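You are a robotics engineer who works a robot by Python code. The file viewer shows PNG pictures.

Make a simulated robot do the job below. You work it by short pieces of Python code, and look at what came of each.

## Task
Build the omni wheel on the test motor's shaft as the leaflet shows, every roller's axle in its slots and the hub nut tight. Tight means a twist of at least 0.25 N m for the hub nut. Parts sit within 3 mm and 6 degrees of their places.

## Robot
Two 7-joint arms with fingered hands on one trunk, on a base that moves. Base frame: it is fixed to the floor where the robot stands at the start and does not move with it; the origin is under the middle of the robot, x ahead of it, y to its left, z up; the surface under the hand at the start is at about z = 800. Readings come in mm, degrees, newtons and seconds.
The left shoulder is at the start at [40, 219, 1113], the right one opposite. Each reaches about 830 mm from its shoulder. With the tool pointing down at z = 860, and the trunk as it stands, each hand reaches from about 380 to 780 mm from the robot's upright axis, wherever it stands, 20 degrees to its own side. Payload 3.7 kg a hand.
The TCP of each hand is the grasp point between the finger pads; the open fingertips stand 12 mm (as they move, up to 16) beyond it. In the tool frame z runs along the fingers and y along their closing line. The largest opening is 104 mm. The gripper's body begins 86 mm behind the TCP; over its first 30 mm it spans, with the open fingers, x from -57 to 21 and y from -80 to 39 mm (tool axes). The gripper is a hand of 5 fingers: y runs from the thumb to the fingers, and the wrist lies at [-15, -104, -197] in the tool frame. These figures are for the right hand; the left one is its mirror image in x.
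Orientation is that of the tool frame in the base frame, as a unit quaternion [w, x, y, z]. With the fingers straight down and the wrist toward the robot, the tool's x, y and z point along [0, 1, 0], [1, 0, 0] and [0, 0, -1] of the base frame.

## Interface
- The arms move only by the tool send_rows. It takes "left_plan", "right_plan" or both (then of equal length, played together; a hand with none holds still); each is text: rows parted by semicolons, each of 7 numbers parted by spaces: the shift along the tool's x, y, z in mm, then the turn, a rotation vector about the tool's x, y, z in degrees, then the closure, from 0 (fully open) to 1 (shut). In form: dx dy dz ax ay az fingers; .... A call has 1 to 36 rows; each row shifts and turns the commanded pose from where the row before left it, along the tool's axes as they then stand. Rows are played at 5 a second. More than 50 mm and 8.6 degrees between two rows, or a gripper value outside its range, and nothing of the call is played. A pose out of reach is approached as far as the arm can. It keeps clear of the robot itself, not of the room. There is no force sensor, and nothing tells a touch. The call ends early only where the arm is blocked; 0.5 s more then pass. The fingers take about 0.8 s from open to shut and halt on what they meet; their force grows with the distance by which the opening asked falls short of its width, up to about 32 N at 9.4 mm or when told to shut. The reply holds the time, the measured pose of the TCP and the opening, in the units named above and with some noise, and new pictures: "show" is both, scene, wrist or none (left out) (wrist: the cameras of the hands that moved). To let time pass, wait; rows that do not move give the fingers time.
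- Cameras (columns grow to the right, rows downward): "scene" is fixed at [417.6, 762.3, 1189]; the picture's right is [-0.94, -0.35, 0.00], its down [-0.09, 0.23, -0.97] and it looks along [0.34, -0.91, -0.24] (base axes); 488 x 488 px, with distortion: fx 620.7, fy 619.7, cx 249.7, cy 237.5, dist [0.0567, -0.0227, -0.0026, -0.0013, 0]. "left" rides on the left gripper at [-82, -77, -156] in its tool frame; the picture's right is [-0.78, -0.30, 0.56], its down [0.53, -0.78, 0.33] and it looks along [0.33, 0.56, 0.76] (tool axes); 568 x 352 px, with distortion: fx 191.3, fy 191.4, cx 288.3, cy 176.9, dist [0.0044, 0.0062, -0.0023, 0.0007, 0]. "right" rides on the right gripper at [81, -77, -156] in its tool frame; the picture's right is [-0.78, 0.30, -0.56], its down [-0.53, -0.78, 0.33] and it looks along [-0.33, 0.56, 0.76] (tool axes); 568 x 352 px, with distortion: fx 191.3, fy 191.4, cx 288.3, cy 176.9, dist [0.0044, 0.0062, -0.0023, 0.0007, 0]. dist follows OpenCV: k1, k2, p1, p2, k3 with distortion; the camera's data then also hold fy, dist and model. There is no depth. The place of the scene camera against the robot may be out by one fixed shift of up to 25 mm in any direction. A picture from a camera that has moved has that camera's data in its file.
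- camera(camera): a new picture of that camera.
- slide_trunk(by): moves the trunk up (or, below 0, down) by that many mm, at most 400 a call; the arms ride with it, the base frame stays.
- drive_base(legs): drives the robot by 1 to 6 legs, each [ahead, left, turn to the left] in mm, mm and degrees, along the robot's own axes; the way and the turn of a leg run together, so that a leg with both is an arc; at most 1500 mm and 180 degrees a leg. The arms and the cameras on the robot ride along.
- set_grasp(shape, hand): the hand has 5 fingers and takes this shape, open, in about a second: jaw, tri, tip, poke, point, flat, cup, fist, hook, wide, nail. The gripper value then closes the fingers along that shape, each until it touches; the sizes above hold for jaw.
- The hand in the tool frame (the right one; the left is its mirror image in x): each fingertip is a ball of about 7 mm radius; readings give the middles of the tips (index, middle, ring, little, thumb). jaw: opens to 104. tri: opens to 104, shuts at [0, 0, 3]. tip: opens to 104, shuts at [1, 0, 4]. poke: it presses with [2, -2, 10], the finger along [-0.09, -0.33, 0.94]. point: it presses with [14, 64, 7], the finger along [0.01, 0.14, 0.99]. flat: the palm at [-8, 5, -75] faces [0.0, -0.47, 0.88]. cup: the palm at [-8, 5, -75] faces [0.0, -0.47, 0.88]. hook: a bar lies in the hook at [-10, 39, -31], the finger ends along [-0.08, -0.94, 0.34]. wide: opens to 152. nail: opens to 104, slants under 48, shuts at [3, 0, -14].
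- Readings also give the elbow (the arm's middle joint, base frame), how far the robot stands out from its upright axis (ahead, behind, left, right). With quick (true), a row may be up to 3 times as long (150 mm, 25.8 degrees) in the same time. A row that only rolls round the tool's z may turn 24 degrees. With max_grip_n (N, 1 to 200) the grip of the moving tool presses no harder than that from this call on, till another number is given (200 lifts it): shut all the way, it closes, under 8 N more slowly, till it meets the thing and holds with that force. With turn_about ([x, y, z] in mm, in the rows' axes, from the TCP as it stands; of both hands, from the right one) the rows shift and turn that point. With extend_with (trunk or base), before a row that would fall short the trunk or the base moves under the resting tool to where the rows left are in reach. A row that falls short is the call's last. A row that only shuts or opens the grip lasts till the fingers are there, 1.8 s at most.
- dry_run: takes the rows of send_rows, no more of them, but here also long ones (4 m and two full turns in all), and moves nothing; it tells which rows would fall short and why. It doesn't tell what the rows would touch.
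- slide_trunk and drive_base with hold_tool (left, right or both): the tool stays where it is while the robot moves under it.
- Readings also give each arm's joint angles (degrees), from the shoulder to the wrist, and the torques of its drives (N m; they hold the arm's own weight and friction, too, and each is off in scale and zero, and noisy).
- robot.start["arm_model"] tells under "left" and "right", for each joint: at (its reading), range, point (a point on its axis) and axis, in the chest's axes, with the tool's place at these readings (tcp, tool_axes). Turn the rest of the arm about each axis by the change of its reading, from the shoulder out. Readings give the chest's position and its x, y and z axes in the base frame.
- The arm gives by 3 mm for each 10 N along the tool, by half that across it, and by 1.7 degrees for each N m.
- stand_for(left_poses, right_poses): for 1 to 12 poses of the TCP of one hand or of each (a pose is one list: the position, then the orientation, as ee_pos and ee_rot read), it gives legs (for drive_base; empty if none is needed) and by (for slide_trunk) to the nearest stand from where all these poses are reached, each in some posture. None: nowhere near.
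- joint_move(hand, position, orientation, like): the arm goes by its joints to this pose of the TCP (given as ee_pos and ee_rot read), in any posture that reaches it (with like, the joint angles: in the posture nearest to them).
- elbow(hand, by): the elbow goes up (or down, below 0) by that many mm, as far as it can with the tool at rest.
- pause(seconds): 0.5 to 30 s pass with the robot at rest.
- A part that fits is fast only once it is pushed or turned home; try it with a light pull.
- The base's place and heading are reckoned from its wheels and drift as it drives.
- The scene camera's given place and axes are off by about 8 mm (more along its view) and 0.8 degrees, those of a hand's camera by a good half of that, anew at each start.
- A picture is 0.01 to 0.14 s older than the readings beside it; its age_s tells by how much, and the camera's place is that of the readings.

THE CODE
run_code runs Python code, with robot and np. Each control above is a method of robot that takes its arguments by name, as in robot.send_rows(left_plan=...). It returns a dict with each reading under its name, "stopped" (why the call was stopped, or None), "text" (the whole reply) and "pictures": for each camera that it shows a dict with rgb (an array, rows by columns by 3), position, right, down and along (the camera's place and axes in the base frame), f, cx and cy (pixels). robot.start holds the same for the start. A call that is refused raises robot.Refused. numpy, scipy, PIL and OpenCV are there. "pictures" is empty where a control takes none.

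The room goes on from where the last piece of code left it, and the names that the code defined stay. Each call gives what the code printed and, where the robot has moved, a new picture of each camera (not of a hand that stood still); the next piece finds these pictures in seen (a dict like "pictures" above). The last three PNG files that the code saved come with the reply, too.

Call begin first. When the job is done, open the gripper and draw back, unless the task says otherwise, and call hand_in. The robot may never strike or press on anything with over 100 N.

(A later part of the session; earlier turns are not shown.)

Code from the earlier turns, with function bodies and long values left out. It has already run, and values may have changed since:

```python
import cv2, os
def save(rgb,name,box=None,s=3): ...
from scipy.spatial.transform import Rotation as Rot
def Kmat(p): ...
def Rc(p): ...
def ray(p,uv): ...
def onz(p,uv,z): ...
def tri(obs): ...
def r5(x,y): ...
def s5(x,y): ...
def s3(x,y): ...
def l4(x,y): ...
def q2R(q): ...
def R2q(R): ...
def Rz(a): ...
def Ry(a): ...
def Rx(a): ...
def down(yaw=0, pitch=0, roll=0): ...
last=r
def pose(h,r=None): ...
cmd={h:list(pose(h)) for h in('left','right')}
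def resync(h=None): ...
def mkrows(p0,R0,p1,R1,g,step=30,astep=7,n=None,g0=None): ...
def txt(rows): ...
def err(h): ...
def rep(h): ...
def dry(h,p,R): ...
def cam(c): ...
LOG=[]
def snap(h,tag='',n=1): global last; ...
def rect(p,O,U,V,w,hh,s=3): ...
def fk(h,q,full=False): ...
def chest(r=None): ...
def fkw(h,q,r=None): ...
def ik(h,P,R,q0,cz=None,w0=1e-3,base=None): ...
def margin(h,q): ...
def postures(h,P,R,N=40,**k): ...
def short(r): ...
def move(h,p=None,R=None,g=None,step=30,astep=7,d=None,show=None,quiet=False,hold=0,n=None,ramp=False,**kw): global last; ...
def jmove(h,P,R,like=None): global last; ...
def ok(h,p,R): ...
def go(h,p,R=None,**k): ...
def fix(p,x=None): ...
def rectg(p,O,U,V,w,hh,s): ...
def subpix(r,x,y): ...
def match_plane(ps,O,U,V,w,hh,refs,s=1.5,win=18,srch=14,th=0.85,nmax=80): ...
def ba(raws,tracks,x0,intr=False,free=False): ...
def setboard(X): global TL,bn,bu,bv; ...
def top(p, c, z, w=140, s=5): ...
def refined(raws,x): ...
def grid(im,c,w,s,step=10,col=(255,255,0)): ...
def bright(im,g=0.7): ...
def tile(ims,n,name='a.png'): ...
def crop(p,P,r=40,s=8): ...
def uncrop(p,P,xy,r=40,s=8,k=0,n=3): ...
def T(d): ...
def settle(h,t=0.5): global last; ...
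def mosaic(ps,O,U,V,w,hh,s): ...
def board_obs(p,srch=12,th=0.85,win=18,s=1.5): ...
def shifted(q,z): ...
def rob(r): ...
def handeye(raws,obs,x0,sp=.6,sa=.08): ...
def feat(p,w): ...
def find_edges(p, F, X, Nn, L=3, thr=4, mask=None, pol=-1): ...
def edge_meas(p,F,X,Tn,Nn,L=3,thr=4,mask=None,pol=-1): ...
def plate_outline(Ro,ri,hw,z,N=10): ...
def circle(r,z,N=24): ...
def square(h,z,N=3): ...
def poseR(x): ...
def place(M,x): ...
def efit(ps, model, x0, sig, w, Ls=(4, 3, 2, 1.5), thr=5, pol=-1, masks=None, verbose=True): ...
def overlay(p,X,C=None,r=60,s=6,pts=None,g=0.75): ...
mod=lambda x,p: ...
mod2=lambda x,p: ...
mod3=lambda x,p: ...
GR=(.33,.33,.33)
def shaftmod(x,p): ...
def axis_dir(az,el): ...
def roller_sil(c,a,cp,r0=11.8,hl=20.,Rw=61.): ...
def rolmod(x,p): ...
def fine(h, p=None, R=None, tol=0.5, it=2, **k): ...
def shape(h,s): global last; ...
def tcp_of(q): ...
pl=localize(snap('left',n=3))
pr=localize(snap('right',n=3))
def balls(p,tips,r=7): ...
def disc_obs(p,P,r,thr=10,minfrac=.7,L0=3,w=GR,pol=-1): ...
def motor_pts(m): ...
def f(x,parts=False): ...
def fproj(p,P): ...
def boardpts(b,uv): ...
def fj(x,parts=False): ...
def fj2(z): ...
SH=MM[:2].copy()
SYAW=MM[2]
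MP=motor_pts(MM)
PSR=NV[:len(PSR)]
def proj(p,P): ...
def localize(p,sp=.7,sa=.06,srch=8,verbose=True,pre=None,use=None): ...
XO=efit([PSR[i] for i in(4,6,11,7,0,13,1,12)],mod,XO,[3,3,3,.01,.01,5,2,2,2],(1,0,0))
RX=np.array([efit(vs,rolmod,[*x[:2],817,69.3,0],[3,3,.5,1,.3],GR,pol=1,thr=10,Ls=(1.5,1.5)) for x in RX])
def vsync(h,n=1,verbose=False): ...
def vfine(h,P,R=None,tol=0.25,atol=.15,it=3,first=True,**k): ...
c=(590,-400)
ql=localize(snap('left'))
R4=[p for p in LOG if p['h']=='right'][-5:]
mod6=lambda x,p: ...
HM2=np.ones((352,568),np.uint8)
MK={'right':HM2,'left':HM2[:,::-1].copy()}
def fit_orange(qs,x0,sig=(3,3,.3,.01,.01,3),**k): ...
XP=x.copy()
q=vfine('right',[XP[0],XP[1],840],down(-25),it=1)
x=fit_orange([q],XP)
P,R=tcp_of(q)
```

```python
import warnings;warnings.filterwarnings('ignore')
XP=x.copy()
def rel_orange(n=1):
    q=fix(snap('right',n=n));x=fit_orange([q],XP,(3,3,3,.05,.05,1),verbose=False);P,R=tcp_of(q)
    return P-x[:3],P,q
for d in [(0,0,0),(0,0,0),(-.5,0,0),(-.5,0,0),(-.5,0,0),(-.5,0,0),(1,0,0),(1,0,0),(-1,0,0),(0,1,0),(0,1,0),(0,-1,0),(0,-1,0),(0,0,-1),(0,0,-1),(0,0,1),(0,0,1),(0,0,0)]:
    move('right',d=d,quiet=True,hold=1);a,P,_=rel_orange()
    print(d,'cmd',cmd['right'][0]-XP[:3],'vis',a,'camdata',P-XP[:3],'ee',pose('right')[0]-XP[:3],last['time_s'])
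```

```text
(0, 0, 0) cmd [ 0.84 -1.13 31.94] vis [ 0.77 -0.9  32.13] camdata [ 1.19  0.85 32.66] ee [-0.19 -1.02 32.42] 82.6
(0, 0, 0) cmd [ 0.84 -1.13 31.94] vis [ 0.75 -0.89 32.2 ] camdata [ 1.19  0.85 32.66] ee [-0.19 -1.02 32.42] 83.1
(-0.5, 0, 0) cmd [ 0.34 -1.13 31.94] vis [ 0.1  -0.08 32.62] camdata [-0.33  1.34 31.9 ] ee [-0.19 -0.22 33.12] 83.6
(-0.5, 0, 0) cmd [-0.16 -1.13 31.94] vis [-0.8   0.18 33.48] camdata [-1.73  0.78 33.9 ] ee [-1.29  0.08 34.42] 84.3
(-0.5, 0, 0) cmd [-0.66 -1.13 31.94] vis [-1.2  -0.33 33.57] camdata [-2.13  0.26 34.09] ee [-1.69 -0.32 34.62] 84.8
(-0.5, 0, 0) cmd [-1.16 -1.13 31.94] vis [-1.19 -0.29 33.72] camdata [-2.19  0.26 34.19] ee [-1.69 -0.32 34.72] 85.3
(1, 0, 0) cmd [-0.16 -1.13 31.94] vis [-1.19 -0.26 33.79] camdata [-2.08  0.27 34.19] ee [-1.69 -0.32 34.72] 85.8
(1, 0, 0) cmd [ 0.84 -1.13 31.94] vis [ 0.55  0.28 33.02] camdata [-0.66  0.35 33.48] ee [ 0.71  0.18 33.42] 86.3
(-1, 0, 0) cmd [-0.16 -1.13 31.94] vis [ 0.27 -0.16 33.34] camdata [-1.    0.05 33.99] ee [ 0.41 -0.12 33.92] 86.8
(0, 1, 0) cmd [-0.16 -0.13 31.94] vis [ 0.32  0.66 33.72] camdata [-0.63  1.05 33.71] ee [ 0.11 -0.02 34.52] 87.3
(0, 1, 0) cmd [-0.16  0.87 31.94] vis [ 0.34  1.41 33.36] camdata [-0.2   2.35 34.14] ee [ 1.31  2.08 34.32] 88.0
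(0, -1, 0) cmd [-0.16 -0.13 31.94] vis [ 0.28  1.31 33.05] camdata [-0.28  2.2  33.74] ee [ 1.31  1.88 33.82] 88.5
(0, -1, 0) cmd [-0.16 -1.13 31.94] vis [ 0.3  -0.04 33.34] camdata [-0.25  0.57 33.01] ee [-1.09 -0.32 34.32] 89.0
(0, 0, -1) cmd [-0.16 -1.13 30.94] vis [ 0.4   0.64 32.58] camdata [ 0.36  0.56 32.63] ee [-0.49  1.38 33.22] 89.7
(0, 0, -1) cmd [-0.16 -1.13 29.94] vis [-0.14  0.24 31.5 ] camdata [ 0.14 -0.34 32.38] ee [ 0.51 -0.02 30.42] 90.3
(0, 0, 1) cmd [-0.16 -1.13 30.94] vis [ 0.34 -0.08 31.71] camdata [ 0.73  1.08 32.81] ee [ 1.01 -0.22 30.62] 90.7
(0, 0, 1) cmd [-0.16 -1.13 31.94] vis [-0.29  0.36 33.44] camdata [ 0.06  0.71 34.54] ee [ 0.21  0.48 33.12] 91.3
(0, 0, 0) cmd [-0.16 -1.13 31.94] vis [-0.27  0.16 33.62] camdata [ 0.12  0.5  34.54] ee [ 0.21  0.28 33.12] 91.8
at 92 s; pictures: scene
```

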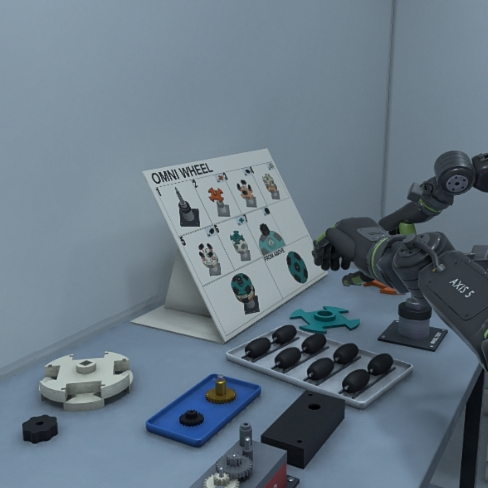

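```python
def sync_orange():
    a,P,q=rel_orange();cmd['right'][0]=XP[:3]+a;return a
sync_orange()
move('right',XP[:3]+[0,0,16],g=0.62,step=8,hold=2,quiet=True);print(sync_orange())
move('right',XP[:3]+[0,0,13],hold=1,quiet=True);print(rel_orange()[0],last['right_fingertips'],last['right_joint torques'])
for i in range(4):
    move('right',d=[0,0,-1],hold=1,quiet=True);a=rel_orange()[0];print(cmd['right'][0]-XP[:3],a,[last['right_fingertips'][k] for k in(0,1,4)],last['right_joint torques'])
    if a[2]<10.5: break
```

```text
[ 0.02 -0.46 15.98]
[ 0.28  0.35 13.13] [[8.3, 27.2, 4.2], [-9.1, 26.2, 4.4], [-24.4, -6.1, -55.1], [-36.8, -8.8, -62.3], [-0.3, -28.0, 2.3]] [12.46, 7.68, 6.3, 1.6, -0.35, 0.63, 0.23]
[ 0.  0. 12.] [ 0.73  0.47 11.68] [[8.3, 27.2, 4.2], [-9.1, 26.2, 4.4], [-0.3, -28.0, 2.3]] [12.75, 7.61, 6.03, 1.5, -0.18, 0.45, 0.13]
[ 0.  0. 11.] [ 0.55  0.35 11.77] [[8.3, 27.2, 4.2], [-9.1, 26.2, 4.4], [-0.3, -28.0, 2.3]] [12.04, 8.04, 5.68, 1.47, -0.25, 0.33, 0.11]
[ 0.  0. 10.] [ 0.28  0.48 11.68] [[8.3, 27.2, 4.2], [-9.1, 26.2, 4.4], [-0.8, -26.7, 3.2]] [10.88, 8.19, 5.13, 1.13, -0.21, 0.35, 0.08]
[0. 0. 9.] [ 0.32  0.38 11.51] [[8.3, 27.2, 4.2], [-9.1, 26.2, 4.4], [-0.8, -26.7, 3.2]] [10.37, 7.23, 4.35, 1.01, -0.11, 0.01, 0.0]
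at 96 s; pictures: scene, right
```

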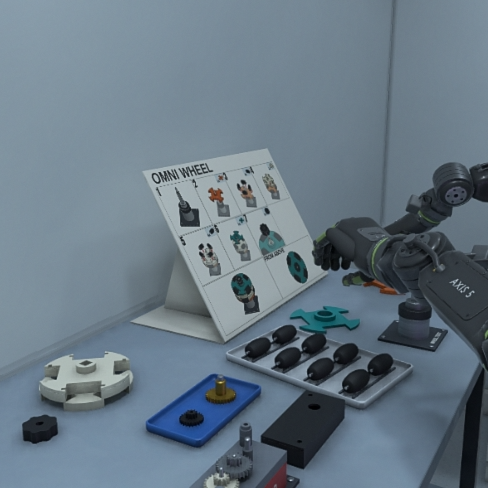

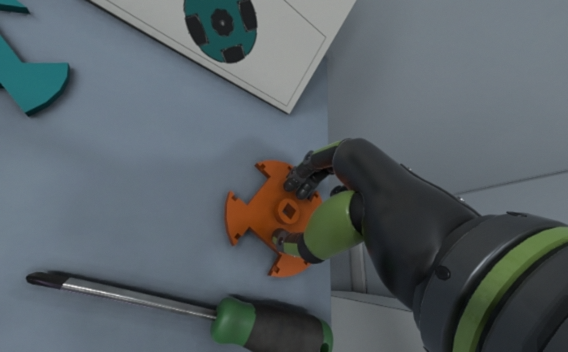

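```python
move('right',d=[0,0,2.8],hold=1,quiet=True);print(rel_orange()[0])
move('right',g=0.72,hold=1,quiet=True)
move('right',g=1.0,hold=4,max_grip_n=14);print(last['right_fingertips'],rel_orange()[0])
move('right',d=[0,0,15],step=4,hold=2)
q=localize(snap('right',n=2));x=fit_orange([q],XP+[0,0,15,0,0,0],(3,3,3,5,5,3));P,R=tcp_of(q);print('rel',R.T@(x[:3]-P),last['right_fingertips'])
tile([overlay(q,mod6(x,q)[0],r=70,s=6)],1)
```

```text
[ 0.46 -0.02 12.27]
right pos [ 558.2 -482.3  820. ] err [-0.59  0.58  0.42] [ 0.14  0.2  -0.09] w 24.2 q [53.7, 65.0, -57.1, 82.5, 49.6, -59.4, 46.3] t 99.0  
[[9.1, 18.8, 3.9], [-8.4, 17.1, 2.9], [-26.4, -5.0, -64.8], [-36.8, -6.3, -71.0], [1.3, -15.3, 2.1]] [-2.98  1.02 11.68]
right pos [ 558.3 -483.2  833.6] err [-0.49 -0.32 -0.98] [ 0.17  0.35 -0.09] w 23.7 q [54.9, 65.4, -56.5, 83.3, 50.4, -61.3, 45.6] t 100.3  
loc right 6 [] [ 0.7  -0.3  -0.72 -0.    0.02 -0.02] (np.float64(0.1), np.float64(0.05))
fit [ 561.72 -483.64  821.85   -0.55    0.48   50.23] sd [0.05 0.1  0.16 0.19 0.17 0.1 ] n 76 med 0.14
rel [ 0.73  2.8  11.72] [[9.1, 18.8, 3.9], [-8.4, 17.1, 2.9], [-24.8, -4.1, -66.1], [-36.8, -6.3, -71.0], [1.3, -15.3, 2.1]]
at 100 s; pictures: scene, right, a.png
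```

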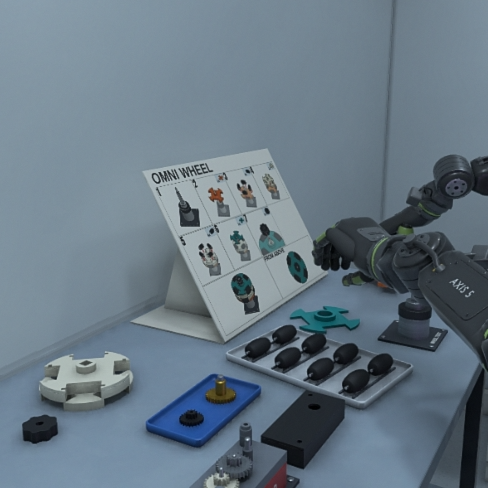

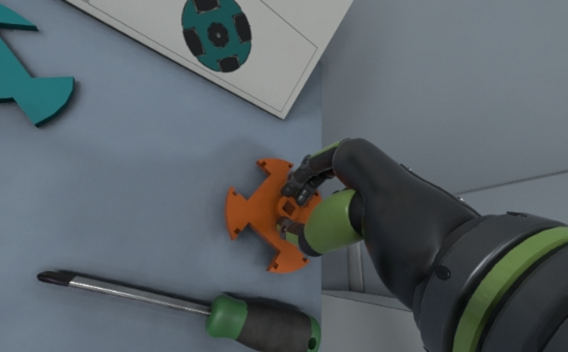

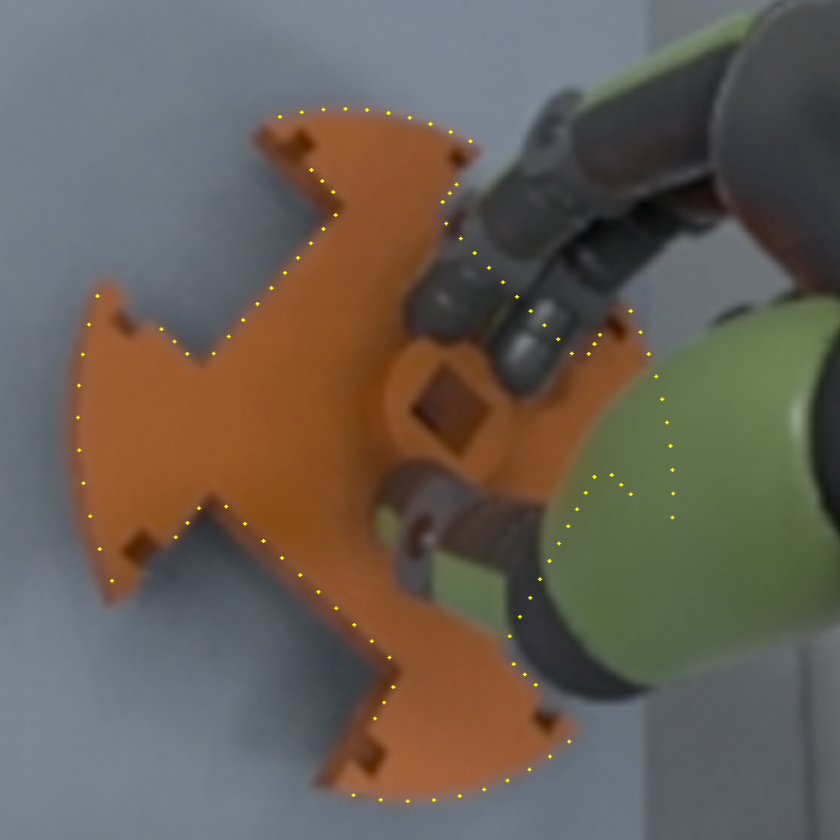

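```python
def inhand(x,P,R): return R.T@(x[:3]-P),R.T@poseR(x)
def tcp_for(rel,c,Rw):
    R=Rw@rel[1].T;return np.array(c,float)-R@rel[0],R
def x_of(rel,P,R):
    Rw=R@rel[1];n=Rw[:,2];ax=np.cross([0,0,1.],n);s=np.linalg.norm(ax);rv=ax/(s+1e-12)*np.arcsin(s)
    M=Rot.from_rotvec(rv).as_matrix().T@Rw
    return np.r_[P+R@rel[0],np.degrees(rv[:2]),np.degrees(np.arctan2(M[1,0],M[0,0]))]
REL=inhand(x,P,R);cmd['right']=[P,R]
move('right',d=[0,0,140],step=15,quiet=True)
Pt,Rt=tcp_for(REL,[*SH,950],Rz(SYAW+90));print(Pt,Rt)
go('right',Pt,Rt,step=20,astep=4,hold=2)
qr=vsync('right',2,True);ql=localize(snap('left',n=2))
x0=x_of(REL,*cmd['right']);print(x0)
xa=fit_orange([qr],x0,(3,3,3,5,5,3))
tile([overlay(qr,mod6(xa,qr)[0],r=90,s=4),overlay(ql,np.vstack([mod6(xa,ql)[0],MP]),C=[*SH,930],r=90,s=4)],2)
```

```text
[ 490.37 -224.23  961.69] [[-0.09  1.    0.  ]
 [ 1.    0.09  0.01]
 [ 0.01  0.01 -1.  ]]
right pos [ 491.3 -225.5  963.6] err [ 0.93 -1.27  1.91] [-0.08  0.13  0.12] w 22.5 q [67.8, 55.5, -53.7, 118.1, 58.2, -86.8, 48.6] t 106.4  
loc right 89 [1, 2] [-0.24  0.21 -0.37 -0.04 -0.05  0.02] (np.float64(0.03), np.float64(0.18))
  tcp [ 489.81 -224.75  962.63] d [-0.56 -0.52  0.94] [0.08 0.1  0.11]
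loc left 65 [0, 4] [ 1.19  0.3  -0.49  0.03 -0.07 -0.01] (np.float64(0.06), np.float64(0.19))
[ 492.57 -223.65  950.94    0.08    0.1    80.24]
fit [ 492.89 -223.42  950.14    0.1    -2.56   78.19] sd [0.09 0.11 0.19 0.26 0.21 0.09] n 76 med 0.16
at 106 s; pictures: scene, right, a.png
```

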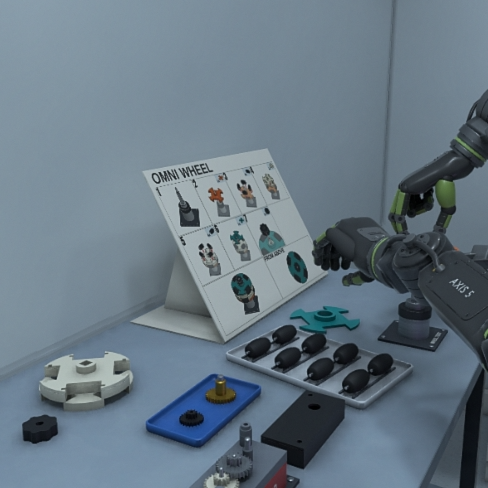

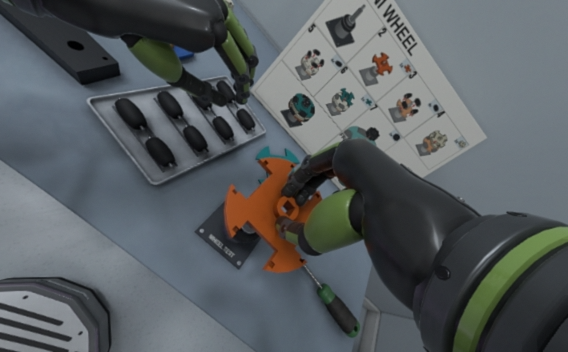

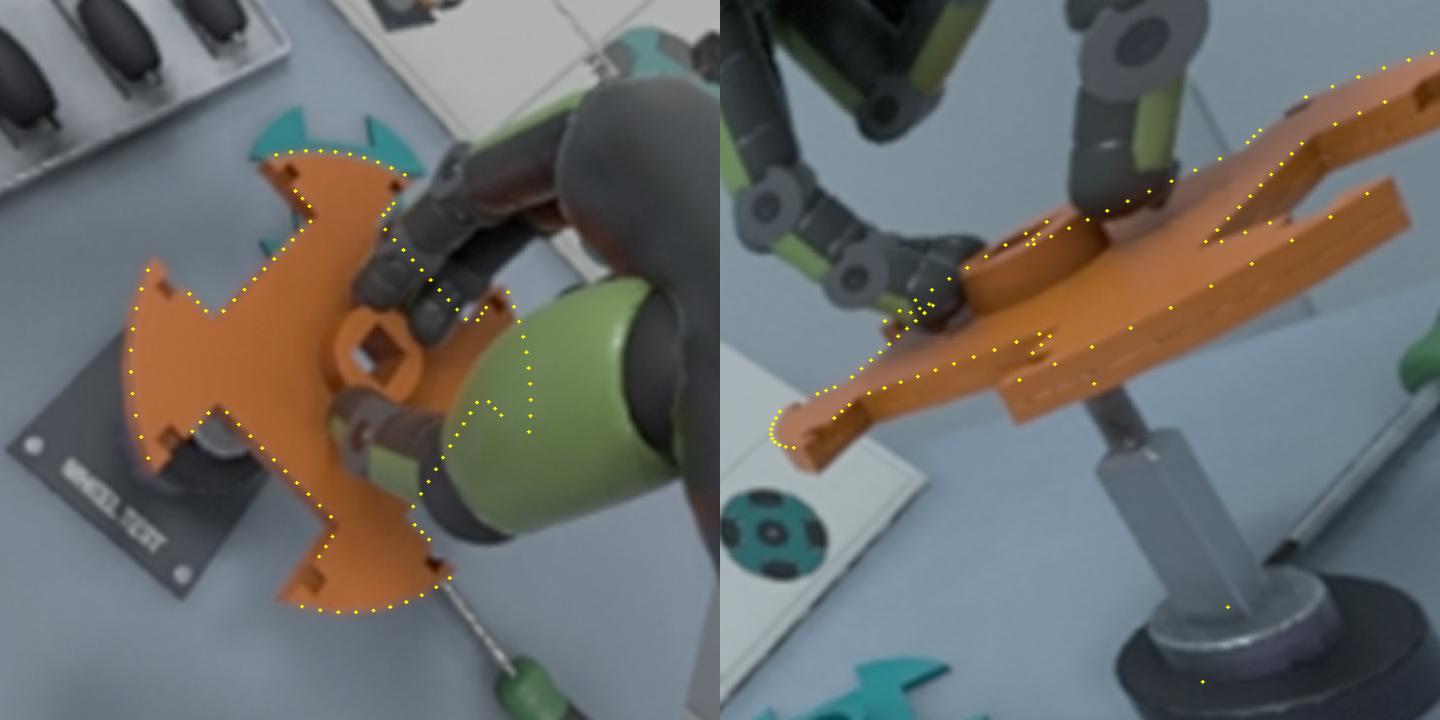

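```python
REL=inhand(xa,*cmd['right'])
def servo(c,Rw,fitter,n=1,step=8,**k):
    global REL
    Pt,Rt=tcp_for(REL,c,Rw);move('right',Pt,Rt,step=step,astep=2,hold=1,quiet=True,**k)
    q=vsync('right',n);x=fitter(q,x_of(REL,*cmd['right']));REL=inhand(x,*cmd['right'])
    print('  at',x[:2]-c[:2],x[2:],'rel',REL[0],'w',last['right_width'],'tq',last['right_joint torques'][:4],q['nl']);return x,q
fo=lambda q,x0: fit_orange([q],x0,(3,3,3,5,5,3),verbose=False)
x,q=servo([*SH,936],Rz(SYAW+90),fo)
if np.abs(x[:2]-SH).max()<1.5:
    x,q=servo([*SH,919],Rz(SYAW+90),fo)
ql=localize(snap('left',n=2))
tile([overlay(q,mod6(x,q)[0],r=90,s=4),overlay(ql,np.vstack([mod6(x,ql)[0],MP]),C=[*SH,915],r=90,s=4)],2)
```

```text
at [2.12 0.51] [937.97   3.56   0.69  80.97] rel [-0.21  4.36 10.67] w 0.1 tq [12.85, 3.9, 5.94, 1.23] 92
loc left 65 [0] [ 1.44  0.49 -0.2   0.02 -0.03 -0.03] (np.float64(0.06), np.float64(0.02))
at 107 s; pictures: scene, right, a.png
```

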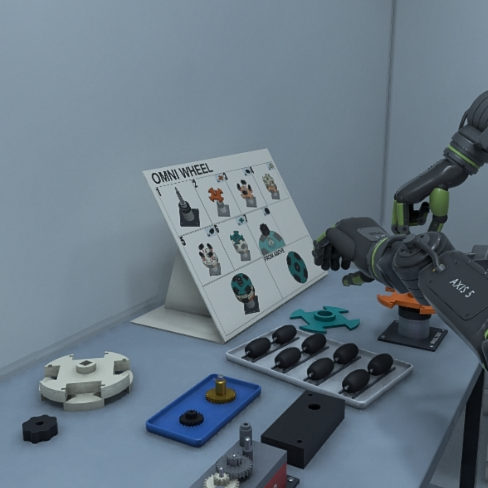

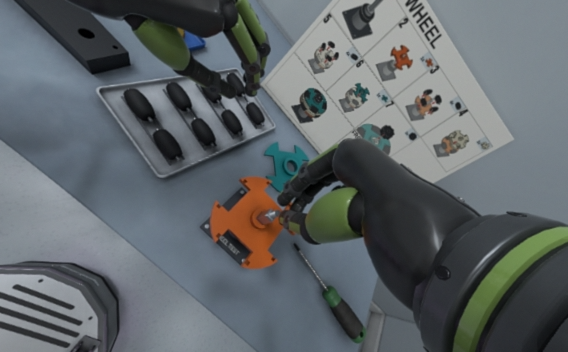

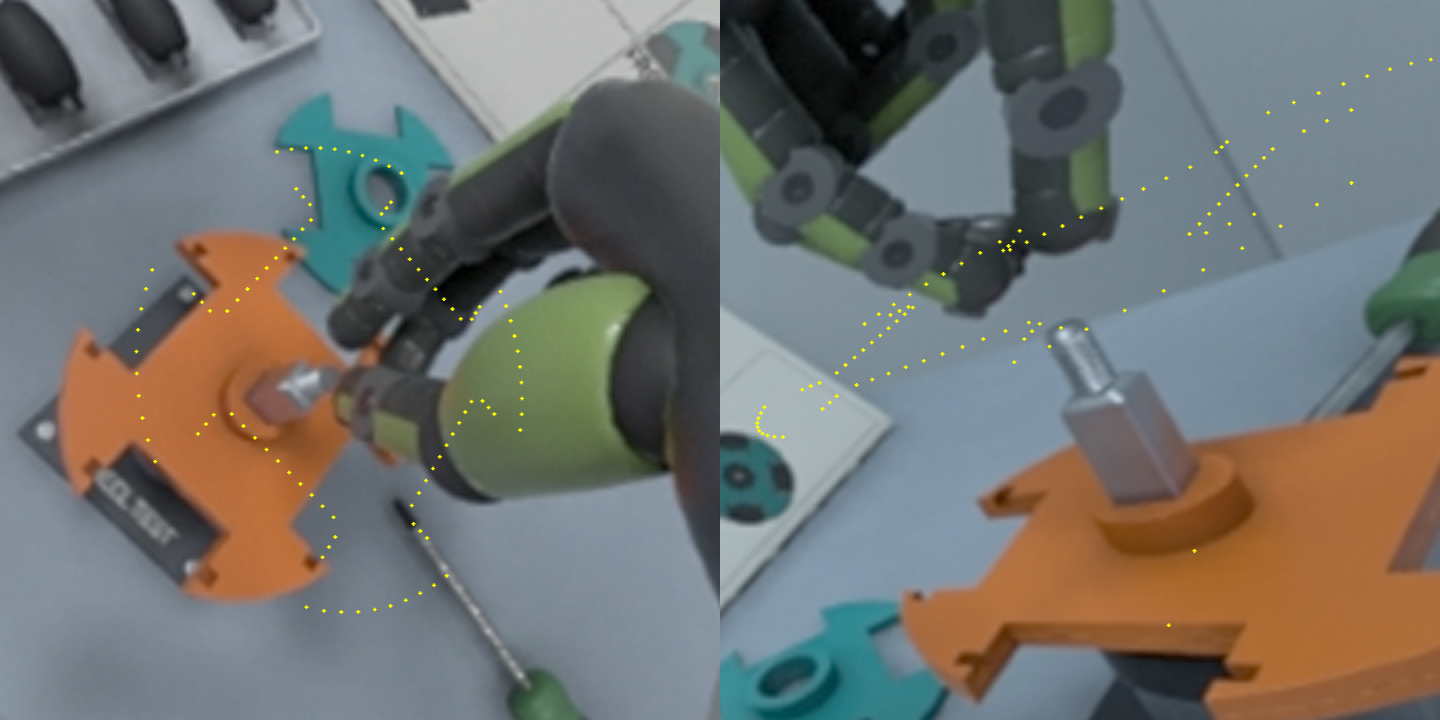

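```python
move('right',d=[0,0,25],g=0.6,hold=2,max_grip_n=200)
q=localize(snap('right',n=2));ql=localize(snap('left',n=2))
x=fit_orange([q],[*SH,869,0,0,SYAW],(2,2,4,3,3,3))
x=fit_orange([q,ql],x,(2,2,4,3,3,3),Ls=(2,1.5))
XS=x.copy()
tile([overlay(q,mod6(x,q)[0],r=60,s=6),overlay(ql,np.vstack([mod6(x,ql)[0],MP]),C=[*SH,870],r=120,s=3)],2)
```

```text
right pos [ 492.2 -224.7  973.4] err [ 0.83 -1.62 -0.41] [-0.08  0.04 -0.11] w 38.9 q [69.9, 53.8, -52.9, 115.0, 62.2, -89.0, 45.3] t 108.5  
loc right 88 [0, 1] [0.11 0.63 0.46 0.09 0.03 0.02] (np.float64(0.03), np.float64(0.14))
loc left 65 [0] [ 1.45  0.44 -0.16  0.01 -0.03 -0.02] (np.float64(0.05), np.float64(0.01))
fit [ 493.47 -222.69  869.71   -2.57   -0.91  -10.34] sd [0.1  0.1  0.31 0.33 0.35 0.15] n 103 med 0.15
fit [ 493.22 -222.98  870.2    -0.4    -0.53   -9.8 ] sd [0.04 0.07 0.06 0.06 0.07 0.08] n 190 med 0.2
at 109 s; pictures: scene, right, a.png
```

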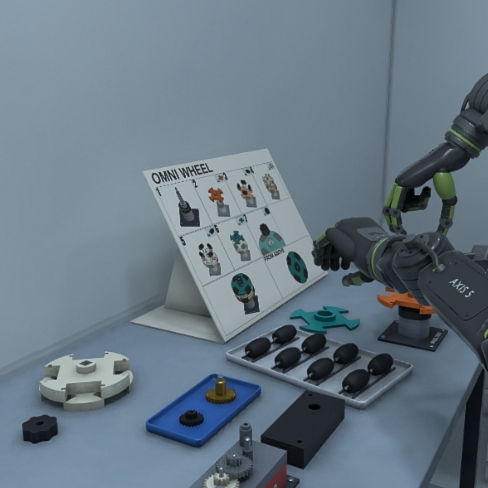

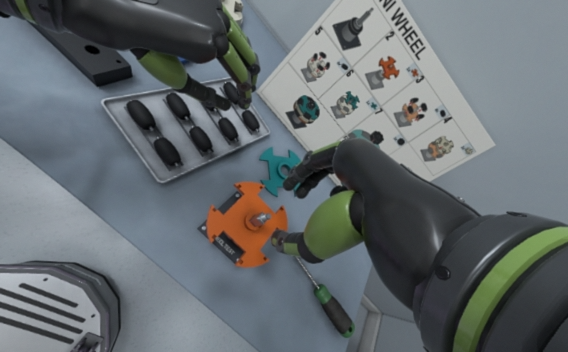

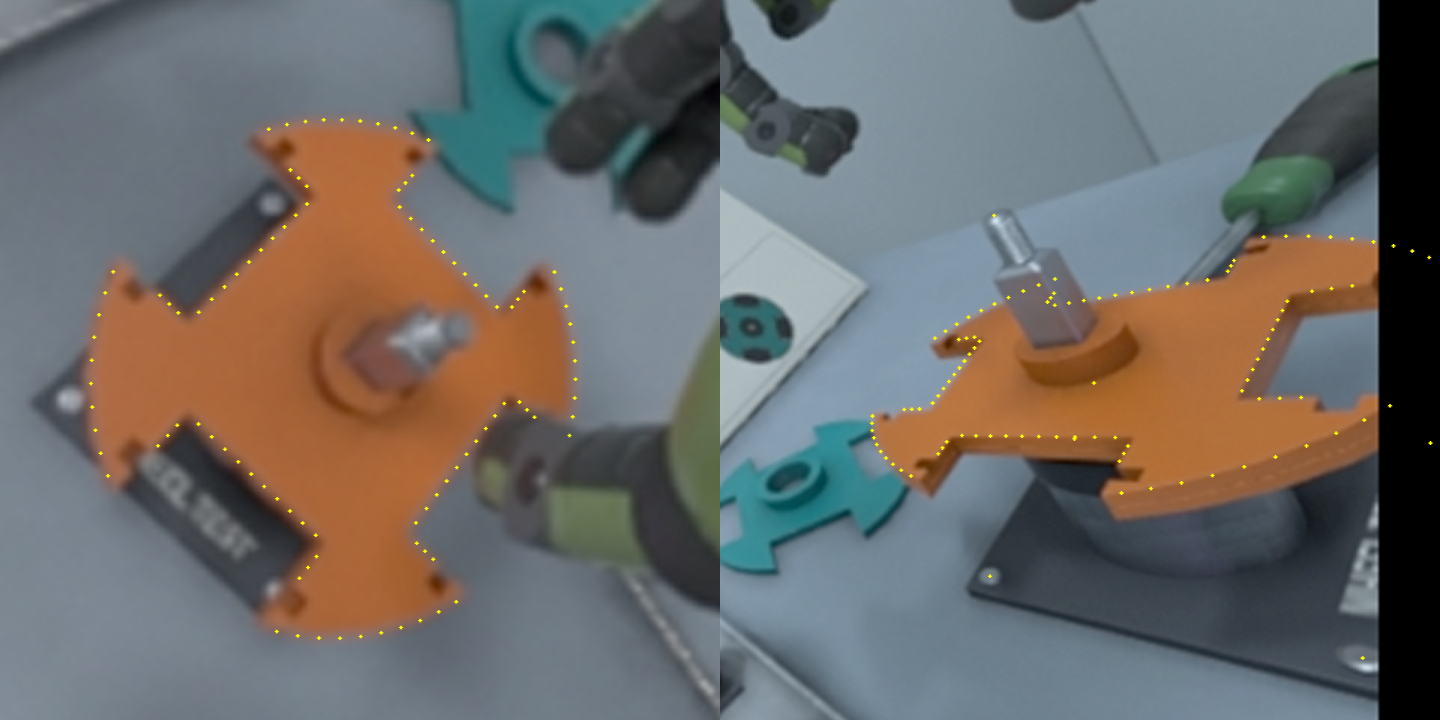

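```python
vsync('right')
move('right',[*SH,935],down(0),g=0.55,hold=1,quiet=True);vsync('right',1,True)
move('right',[*SH,890],down(0),step=10,hold=1,quiet=True);vsync('right',1,True)
move('right',[*SH,884],down(0),hold=1,quiet=True)
def peek(h='right'):
    q=localize(snap(h),verbose=False);return tcp_of(q)[0],q
for i in range(4):
    move('right',d=[0,0,-1.7],hold=1,quiet=True);P,q=peek();print(cmd['right'][0],P,last['right_joint torques'])
ql=localize(snap('left',n=2));save(bright(ql['rgb']),'b.png',(330,30,568,270),4)
move('right',d=[0,0,75],step=15,hold=1)
q=vsync('right',2);ql=localize(snap('left',n=2))
XS=fit_orange([q,ql],XS,(2,2,4,3,3,3),Ls=(2,1.5))
```

```text
loc right 90 [0, 1, 2] [-0.42 -1.17 -0.12 -0.   -0.01 -0.04] (np.float64(0.04), np.float64(0.08))
  tcp [ 492.43 -223.77  935.72] d [-0.73 -0.62  0.72] [-0.22 -0.24 -0.07]
loc right 86 [0, 1] [-0.08  0.33  0.66  0.06  0.05  0.02] (np.float64(0.03), np.float64(0.12))
  tcp [ 493.46 -223.01  890.01] d [0.31 0.13 0.01] [-0.06  0.11  0.02]
[ 493.15 -223.15  882.3 ] [ 493.68 -223.55  883.11] [12.36, 3.57, 5.96, 1.78, -0.55, 0.53, 0.24]
[ 493.15 -223.15  880.6 ] [ 494.12 -223.2   881.67] [12.32, 3.58, 5.42, 1.68, -0.33, 0.28, 0.17]
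[ 493.15 -223.15  878.9 ] [ 493.98 -223.15  881.36] [10.91, 3.58, 4.27, 1.42, -0.14, 0.1, 0.15]
[ 493.15 -223.15  877.2 ] [ 494.14 -222.87  880.58] [9.18, 3.81, 3.28, 1.86, 0.22, 0.3, 0.23]
loc left 65 [] [ 1.01  0.19  0.04 -0.02 -0.06 -0.04] (np.float64(0.06), np.float64(0.29))
right pos [ 493.2 -221.8  952.3] err [0.05 1.35 0.1 ] [-0.08  0.24  0.08] w 46.0 q [67.9, 53.7, -56.3, 118.1, 54.2, -89.2, 54.4] t 115.3  
loc left 67 [0] [ 1.32  0.56 -0.02  0.01 -0.03 -0.02] (np.float64(0.05), np.float64(0.01))
fit [ 493.06 -222.8   870.28   -0.5    -0.53   -9.92] sd [0.04 0.08 0.07 0.07 0.07 0.09] n 184 med 0.21
at 115 s; pictures: scene, right, b.png
```

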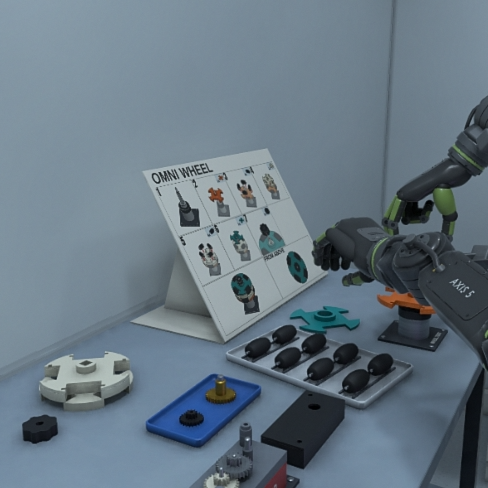

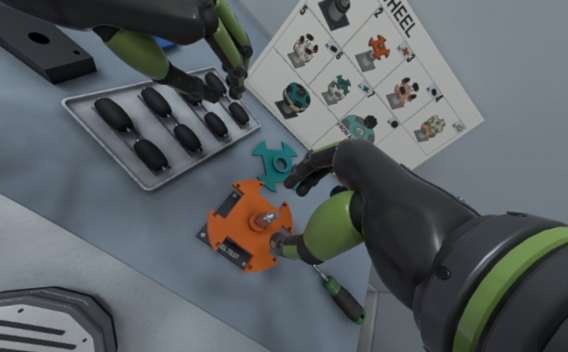

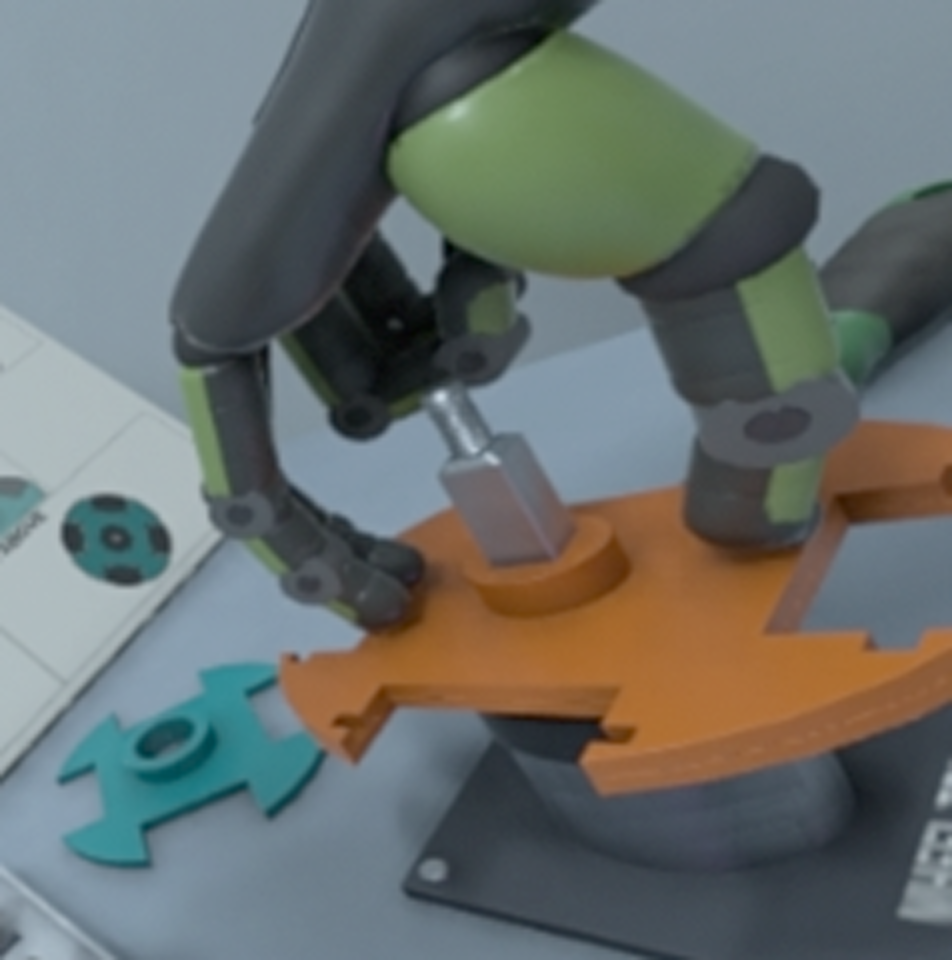

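```python
def best(h,P,R,cz=None,base=None,q0=(70,56,-60,105,55,-80,40)):
    out=[]
    for d1 in(-25,-10,5,20,35):
        q=np.array(q0,float)+[d1,0,-d1*1.2,0,0,0,0]
        q,e,el=ik(h,P,R,q,cz=cz,base=base)
        if e<2e-3: out.append((margin(h,q),q,el))
    out.sort(key=lambda x:-x[0]);return out[0] if out else None
for cz in(1112,1200):
    print('cz',cz)
    for phi,z in[(-10,872),(80,872),(170,872),(260,872),(35,895),(125,895),(215,895),(305,895)]:
        for case in'AB':
            yaw=(phi if case=='A' else phi-180);yaw=(yaw+180)%360-180
            if abs(yaw)>130: continue
            P=np.r_[SH+49.2*np.array([np.cos(np.radians(phi)),np.sin(np.radians(phi))]),z]
            b=best('right',P,down(yaw,-22 if case=='A' else 22),cz)
            print(phi,case,yaw,None if b is None else (round(b[0]),b[1].round(),b[2].round()))
    for x in RX:
        b=best('right',x[:3]+[0,0,4],down(-20.6,0),cz);b2=best('right',x[:3]+[0,0,4],down(-20.6,12),cz);print(x[:2],None if b is None else (round(b[0]),b[1].round()),None if b2 is None else round(b2[0]))
```

```text
cz 1112
-10 A -10 (39, array([ 92.,  43., -96.,  85.,  80., -76.,  54.]), array([ 285., -422., 1119.]))
80 A 80 (45, array([  95.,   38., -101.,   86.,  103.,  -70.,  -35.]), array([ 301., -400., 1132.]))
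80 B -100 (0, array([ 100.,    1., -128.,   67.,   94., -115.,  157.]), array([ 356., -208., 1153.]))
170 B -10 (5, array([ 28.,  50., -45., 139.,   2., -90.,  68.]), array([ 153., -453.,  930.]))
260 A -100 (12, array([  85.,   50.,  -87.,   97.,   79., -103.,  146.]), array([ 260., -448., 1095.]))
260 B 80 (40, array([ 45.,  58., -40.,  80., 122., -75., -74.]), array([ 179., -480.,  996.]))
35 A 35 (44, array([ 96.,  40., -98.,  83.,  93., -71.,   9.]), array([ 297., -406., 1135.]))
125 A 125 (36, array([  99.,   40., -102.,   93.,  111.,  -79.,  -76.]), array([ 293., -408., 1149.]))
125 B -55 (0, array([  25.,   -5.,  -30.,  115.,  -58., -115.,   47.]), array([ 189., -180.,  834.]))
215 B 35 (20, array([ 34.,  82., -45., 124.,  69., -25.,  10.]), array([  84., -531., 1073.]))
305 A -55 (24, array([ 92.,  48., -92.,  91.,  77., -91.,  98.]), array([ 269., -440., 1121.]))
305 B 125 None
[704.52 -61.95] (21, array([ 82.,  -2., -95.,  33.,  55., -62.,  67.])) 27
[ 681.62 -123.77] (37, array([ 78.,  14., -85.,  56.,  44., -69.,  70.])) 41
[651.92 -42.35] (30, array([ 77.,   7., -86.,  58.,  42., -76.,  78.])) 31
[ 629.02 -104.22] (42, array([ 84.,  19., -98.,  74.,  49., -72.,  85.])) 39
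[599.34 -22.91] (33, array([ 83.,  10., -98.,  73.,  48., -79.,  92.])) 32
[576.39 -84.72] (36, array([ 84.,  22., -99.,  87.,  47., -79.,  95.])) 31
[546.85  -3.43] (29, array([ 83.,  10., -98.,  85.,  47., -86., 101.])) 23
[523.83 -65.16] (29, array([ 84.,  22., -99.,  98.,  46., -86., 103.])) 22
cz 1200
-10 A -10 (48, array([ 83.,  41., -99.,  82.,  74., -67.,  55.]), array([ 290., -414., 1168.]))
80 A 80 (47, array([ 79.,  37., -92.,  83.,  91., -68., -36.]), array([ 300., -395., 1148.]))
80 B -100 (0, array([  84.,    1., -121.,   58.,   80., -115.,  157.]), array([ 356., -205., 1157.]))
170 B -10 (15, array([ 14.,  47., -45., 129., -12., -77.,  70.]), array([ 109., -441.,  983.]))
260 A -100 (22, array([ 76.,  48., -89.,  94.,  72., -93., 147.]), array([ 261., -442., 1145.]))
260 B 80 (42, array([ 39.,  53., -42.,  72., 122., -72., -86.]), array([ 179., -464., 1053.]))
35 A 35 (46, array([ 79.,  39., -89.,  81.,  81., -69.,   8.]), array([ 296., -403., 1153.]))
125 A 125 (39, array([  92.,   38., -108.,   91.,  107.,  -69.,  -78.]), array([ 301., -401., 1202.]))
125 B -55 (0, array([  22.,    7.,  -41.,  108.,  -45., -115.,   70.]), array([ 173., -244.,  913.]))
215 B 35 (27, array([ 60.,  79., -90., 117.,  34., -10.,  40.]), array([ 111., -526., 1160.]))
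305 A -55 (33, array([ 83.,  47., -95.,  89.,  70., -82., 100.]), array([ 272., -435., 1171.]))
305 B 125 None
[704.52 -61.95] None 20
[ 681.62 -123.77] (33, array([ 70.,  10., -86.,  45.,  40., -59.,  71.])) 36
[651.92 -42.35] (25, array([ 69.,   2., -88.,  47.,  36., -66.,  79.])) 27
[ 629.02 -104.22] (39, array([ 69.,  16., -88.,  65.,  35., -69.,  82.])) 40
[599.34 -22.91] (30, array([ 68.,   7., -89.,  65.,  33., -75.,  89.])) 30
[576.39 -84.72] (42, array([  75.,   19., -102.,   80.,   39.,  -72.,   98.])) 37
[546.85  -3.43] (32, array([ 66.,   9., -91.,  77.,  31., -83.,  97.])) 29
[523.83 -65.16] (35, array([  74.,   20., -103.,   91.,   37.,  -80.,  106.])) 28
at 115 s; pictures: none, as the robot has not moved
```

```python
pl2=localize(pl['raw'],verbose=False);pr2=localize(pr['raw'],verbose=False);P,R=tcp_of(pr2)
# side view in the tool's plane through the index finger
def side(p,P,R,xoff,w=160,s=5):
    im=rect(p,P+R@[xoff,w/2,-110],-R[:,1],R[:,2],w,130,s);im=bright(im,.55).copy()
    for y in range(-70,80,10):
        cv2.putText(im,str(y),(int((w/2-y)*s)-10,12),0,.35,(255,255,0))
        for z in range(-100,20,10): cv2.circle(im,(int((w/2-y)*s),int((z+110)*s)),1,(255,255,0),-1)
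    for z in range(-100,20,10): cv2.putText(im,str(z),(0,int((z+110)*s)),0,.35,(255,255,0))
    return im
qq=[p for p in LOG if p['h']=='left'][-2];qq=localize(qq,verbose=False)
tile([side(pl2,P,R,12),side(qq,np.array([494.14,-222.87,880.58]),down(0),12)],2)
for cz in(1112,1200):
  for phi,z,yaw in[(170,872,170),(215,895,215),(215,895,-145)]:
    P=np.r_[SH+49.2*np.array([np.cos(np.radians(phi)),np.sin(np.radians(phi))]),z]
    b=best('right',P,down(yaw,-22),cz,q0=(90,45,-100,100,110,-80,45-yaw));print(cz,phi,yaw,None if b is None else (round(b[0]),b[1].round(),b[2].round()))
```

```text
1112 170 170 (29, array([ 100.,   43., -107.,   98.,  109.,  -86., -118.]), array([ 282., -423., 1149.]))
1112 215 215 (9, array([  95.,   48.,  -96.,  100.,   97., -102., -163.]), array([ 266., -443., 1130.]))
1112 215 -145 None
1200 170 170 (36, array([  91.,   41., -111.,   95.,  103.,  -77., -120.]), array([ 292., -414., 1197.]))
1200 215 215 (8, array([  86.,   47., -100.,   98.,   90.,  -92., -164.]), array([ 271., -438., 1182.]))
1200 215 -145 None
at 115 s; pictures: a.png
```

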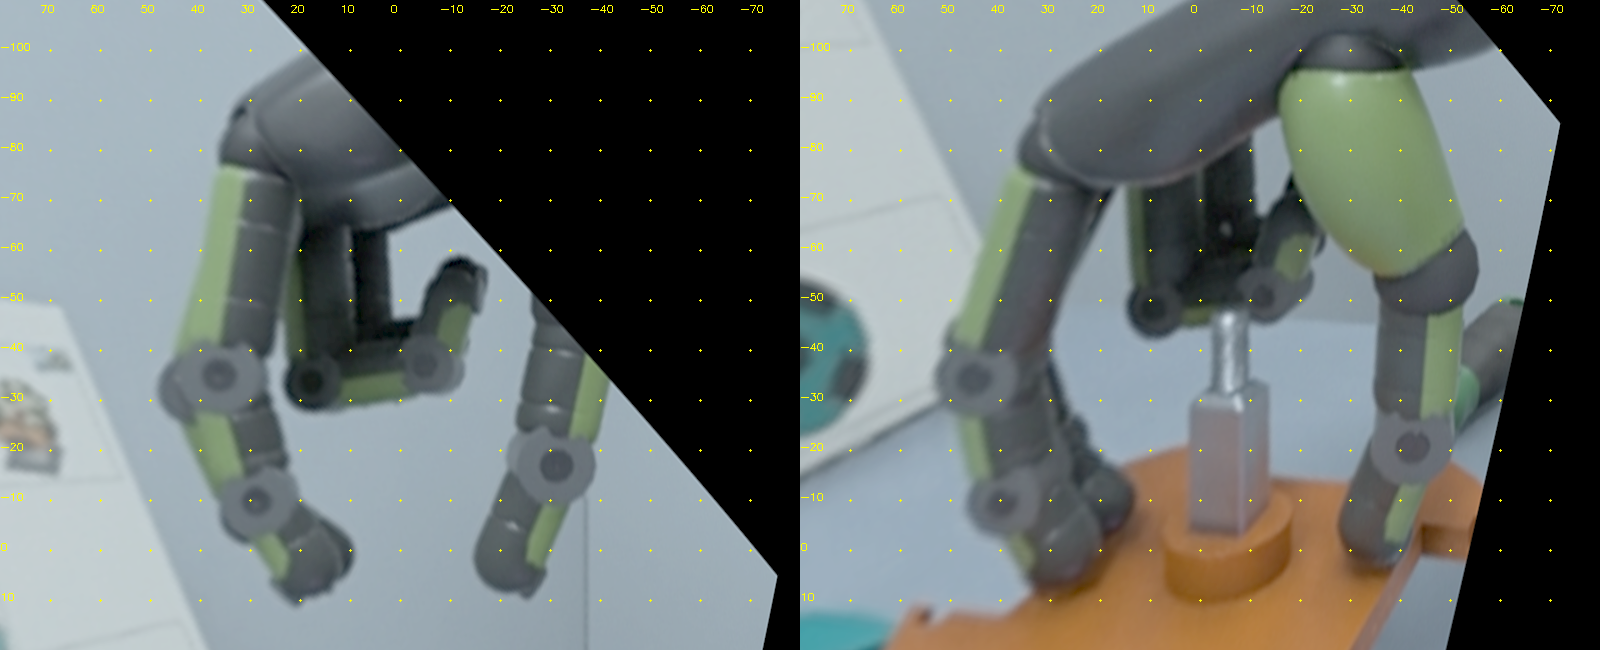

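```python
resync('left')
go('left',[560,0,1030],down(-35,30))
LPARK=(np.array([520,300,1080.]),down(-10,15))
go('left',*LPARK)
TYAW=69.4-90
def fit_roller(qs,x0,sig=(2,2,.3,2,.3),Ls=(3,2,1.5),thr=10,masks=None,**k):
    return efit(qs,rolmod,x0,sig,GR,pol=1,thr=thr,Ls=Ls,masks=masks or [fmask(p) for p in qs],**k)
def fmask(q,grow=0):
    # picture mask without the right hand's fingers
    m=MK[q['h']].copy() if q['h']!='scene' else np.ones((488,488),np.uint8)
    P,R=tcp_of(q) if q['h']=='right' else cmd['right']
    tp=np.array(last['right_fingertips'])
    segs=[]
    for k in(0,1):
        t=tp[k];d=t+[0,11,-11.5];pp=t+[0,17,-38];segs+=[(t,d,8),(d,pp,9),(pp,np.array([t[0],30,-82]),10)]
    t=tp[4];d=t+[0,-10,-19];pp=t+[0,-14,-50];segs+=[(t,d,8.5),(d,pp,10.5),(pp,np.array([5,-30,-90]),17)]
    for a,b,r in segs:
        for f in np.linspace(0,1,8):
            c=P+R@(a+(b-a)*f)
            if (c-q['position'])@q['along']<30: continue
            cv2.fillPoly(m,[np.round(proj(q,balls(q,[c],r+grow))).astype(np.int32)],0)
    return m
def hover_roller(i,dz=45):
    c=RX[i][:3];R=down(TYAW)
    go('right',[c[0],c[1],960],R,g=0.64,quiet=True)
    go('right',c+[0,0,dz],R,step=20,hold=2,quiet=True)
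    q=vsync('right',2,True);x=fit_roller([q],[*c[:2],816.7,69.4,0]);return x,q
x,q=hover_roller(1)
m=fmask(q);q2=dict(q);q2['rgb']=(q['rgb']*(0.6+0.4*m[...,None])).astype(np.uint8)
tile([overlay(q2,rolmod(x,q)[0],r=60,s=7,pts=efit.ms[0][0][efit.ms[0][2]])],1)
```

```text
left pos [ 562.1    0.5 1028.7] err [ 2.1  0.5 -1.3] [-0.08 -0.23  0.06] w 10.9 q [88.1, 36.5, -80.4, 109.2, 42.1, -48.3, 54.1] t 116.9  
left pos [ 521.   300.4 1080.8] err [1.  0.4 0.8] [-0.   -0.34 -0.14] w 10.9 q [98.6, 71.4, -74.9, 111.9, 73.6, -65.8, 33.8] t 120.1  
loc right 65 [] [ 0.26 -0.71  0.09  0.05  0.03 -0.03] (np.float64(0.03), np.float64(0.09))
  tcp [ 683.25 -125.88  861.23] d [ 1.62 -2.11 -0.08] [ 0.2  -0.14  0.12]
fit [ 681.53 -123.66  816.67   69.39    0.02] sd [0.13 0.18 0.29 0.57 0.3 ] n 20 med 0.08
at 125 s; pictures: scene, right, left, a.png
```

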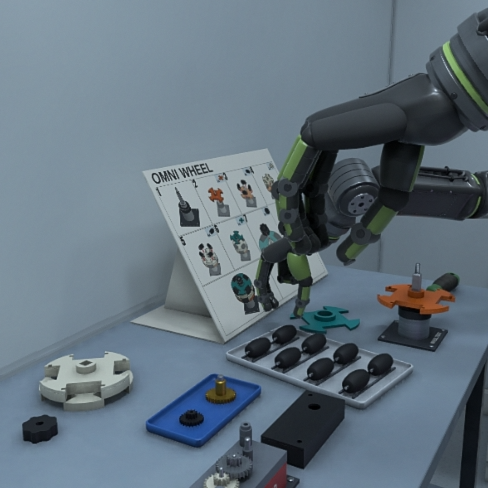

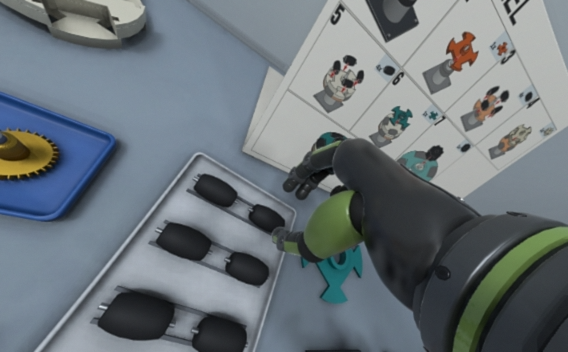

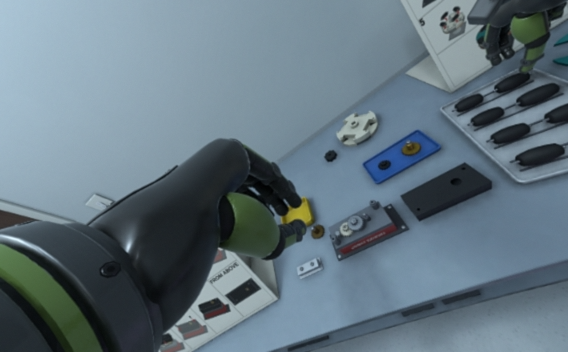

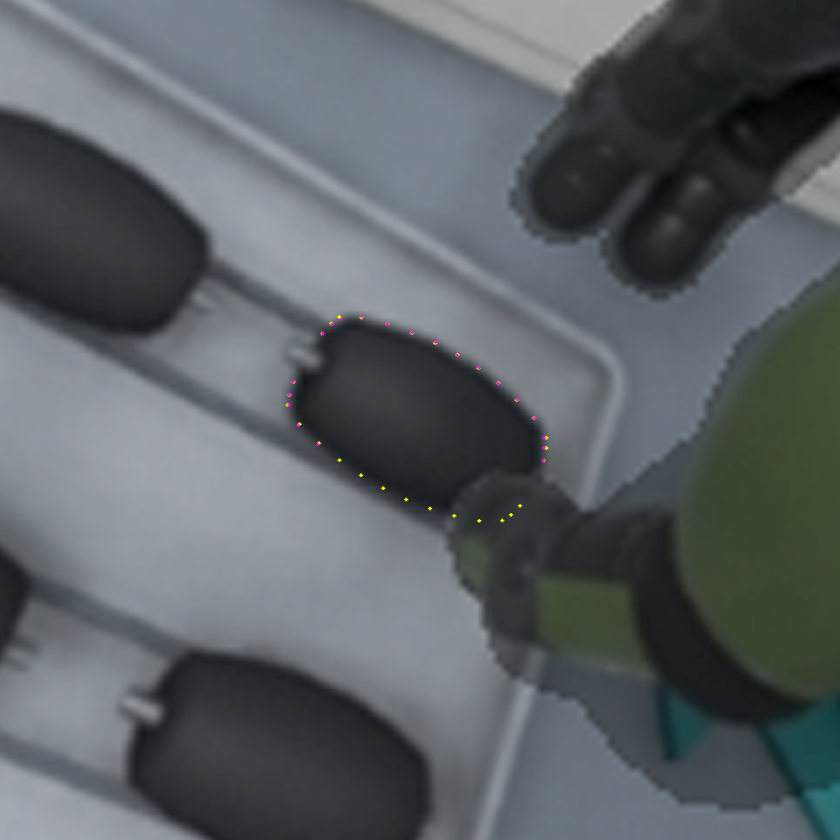

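```python
def rol_rel(x,P,R): return R.T@(x[:3]-P),R.T@axis_dir(x[3],x[4])
def rol_x(rel,P,R):
    a=R@rel[1];return np.r_[P+R@rel[0],np.degrees(np.arctan2(a[1],a[0])),np.degrees(np.arcsin(a[2]))]
def pick_roller(x,dz=3.3,F=8):
    R=down(x[3]-90 if abs(x[3]-69.4)<3 else TYAW);T=x[:3]+[0,0,dz]-R@[0,1.,0]
    move('right',T+[0,0,12],R,step=12,hold=1,quiet=True);vsync('right')
    move('right',T,R,step=6,hold=2,quiet=True);q=vsync('right');print('at',cmd['right'][0]-T)
    if np.abs(cmd['right'][0]-T).max()>.7:
        move('right',T,R,hold=2,quiet=True);q=vsync('right');print('at',cmd['right'][0]-T)
    P0_,R0_=cmd['right'];rel=rol_rel(x,P0_,R0_)
    move('right',g=0.72,hold=1,quiet=True)
    move('right',g=0.95,hold=3,max_grip_n=F,quiet=True);print('w',last['right_width'],[last['right_fingertips'][k] for k in(0,1,4)])
    move('right',d=[0,0,30],step=8,hold=1,quiet=True)
    q=vsync('right',2);x2=fit_roller([q],rol_x(rel,*cmd['right']),(2,2,.6,4,3));rel2=rol_rel(x2,*cmd['right'])
    print('rel0',rel,'rel',rel2,'w',last['right_width'],[last['right_fingertips'][k] for k in(0,1,4)])
    return rel2,x2,q
RREL,x2,q=pick_roller(x)
tile([overlay(q,rolmod(x2,q)[0],r=45,s=9,pts=efit.ms[0][0][efit.ms[0][2]],g=.55)],1)
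```

```text
at [ 0.29 -0.03  0.21]
w 19.8 [[9.7, 16.8, 3.5], [-9.0, 16.8, 4.2], [-0.1, -18.9, 4.0]]
fit [ 679.57 -122.72  847.69   70.29    0.06] sd [0.25 0.33 0.58 1.52 2.14] n 11 med 0.1
rel0 (array([-0.06,  0.71,  3.51]), array([ 1., -0., -0.])) rel (array([-0.07, -0.5 ,  3.53]), array([ 1.  , -0.02, -0.  ])) w 19.8 [[9.7, 16.8, 3.5], [-9.0, 16.8, 4.2], [-0.1, -18.9, 4.0]]
at 131 s; pictures: scene, right, a.png
```

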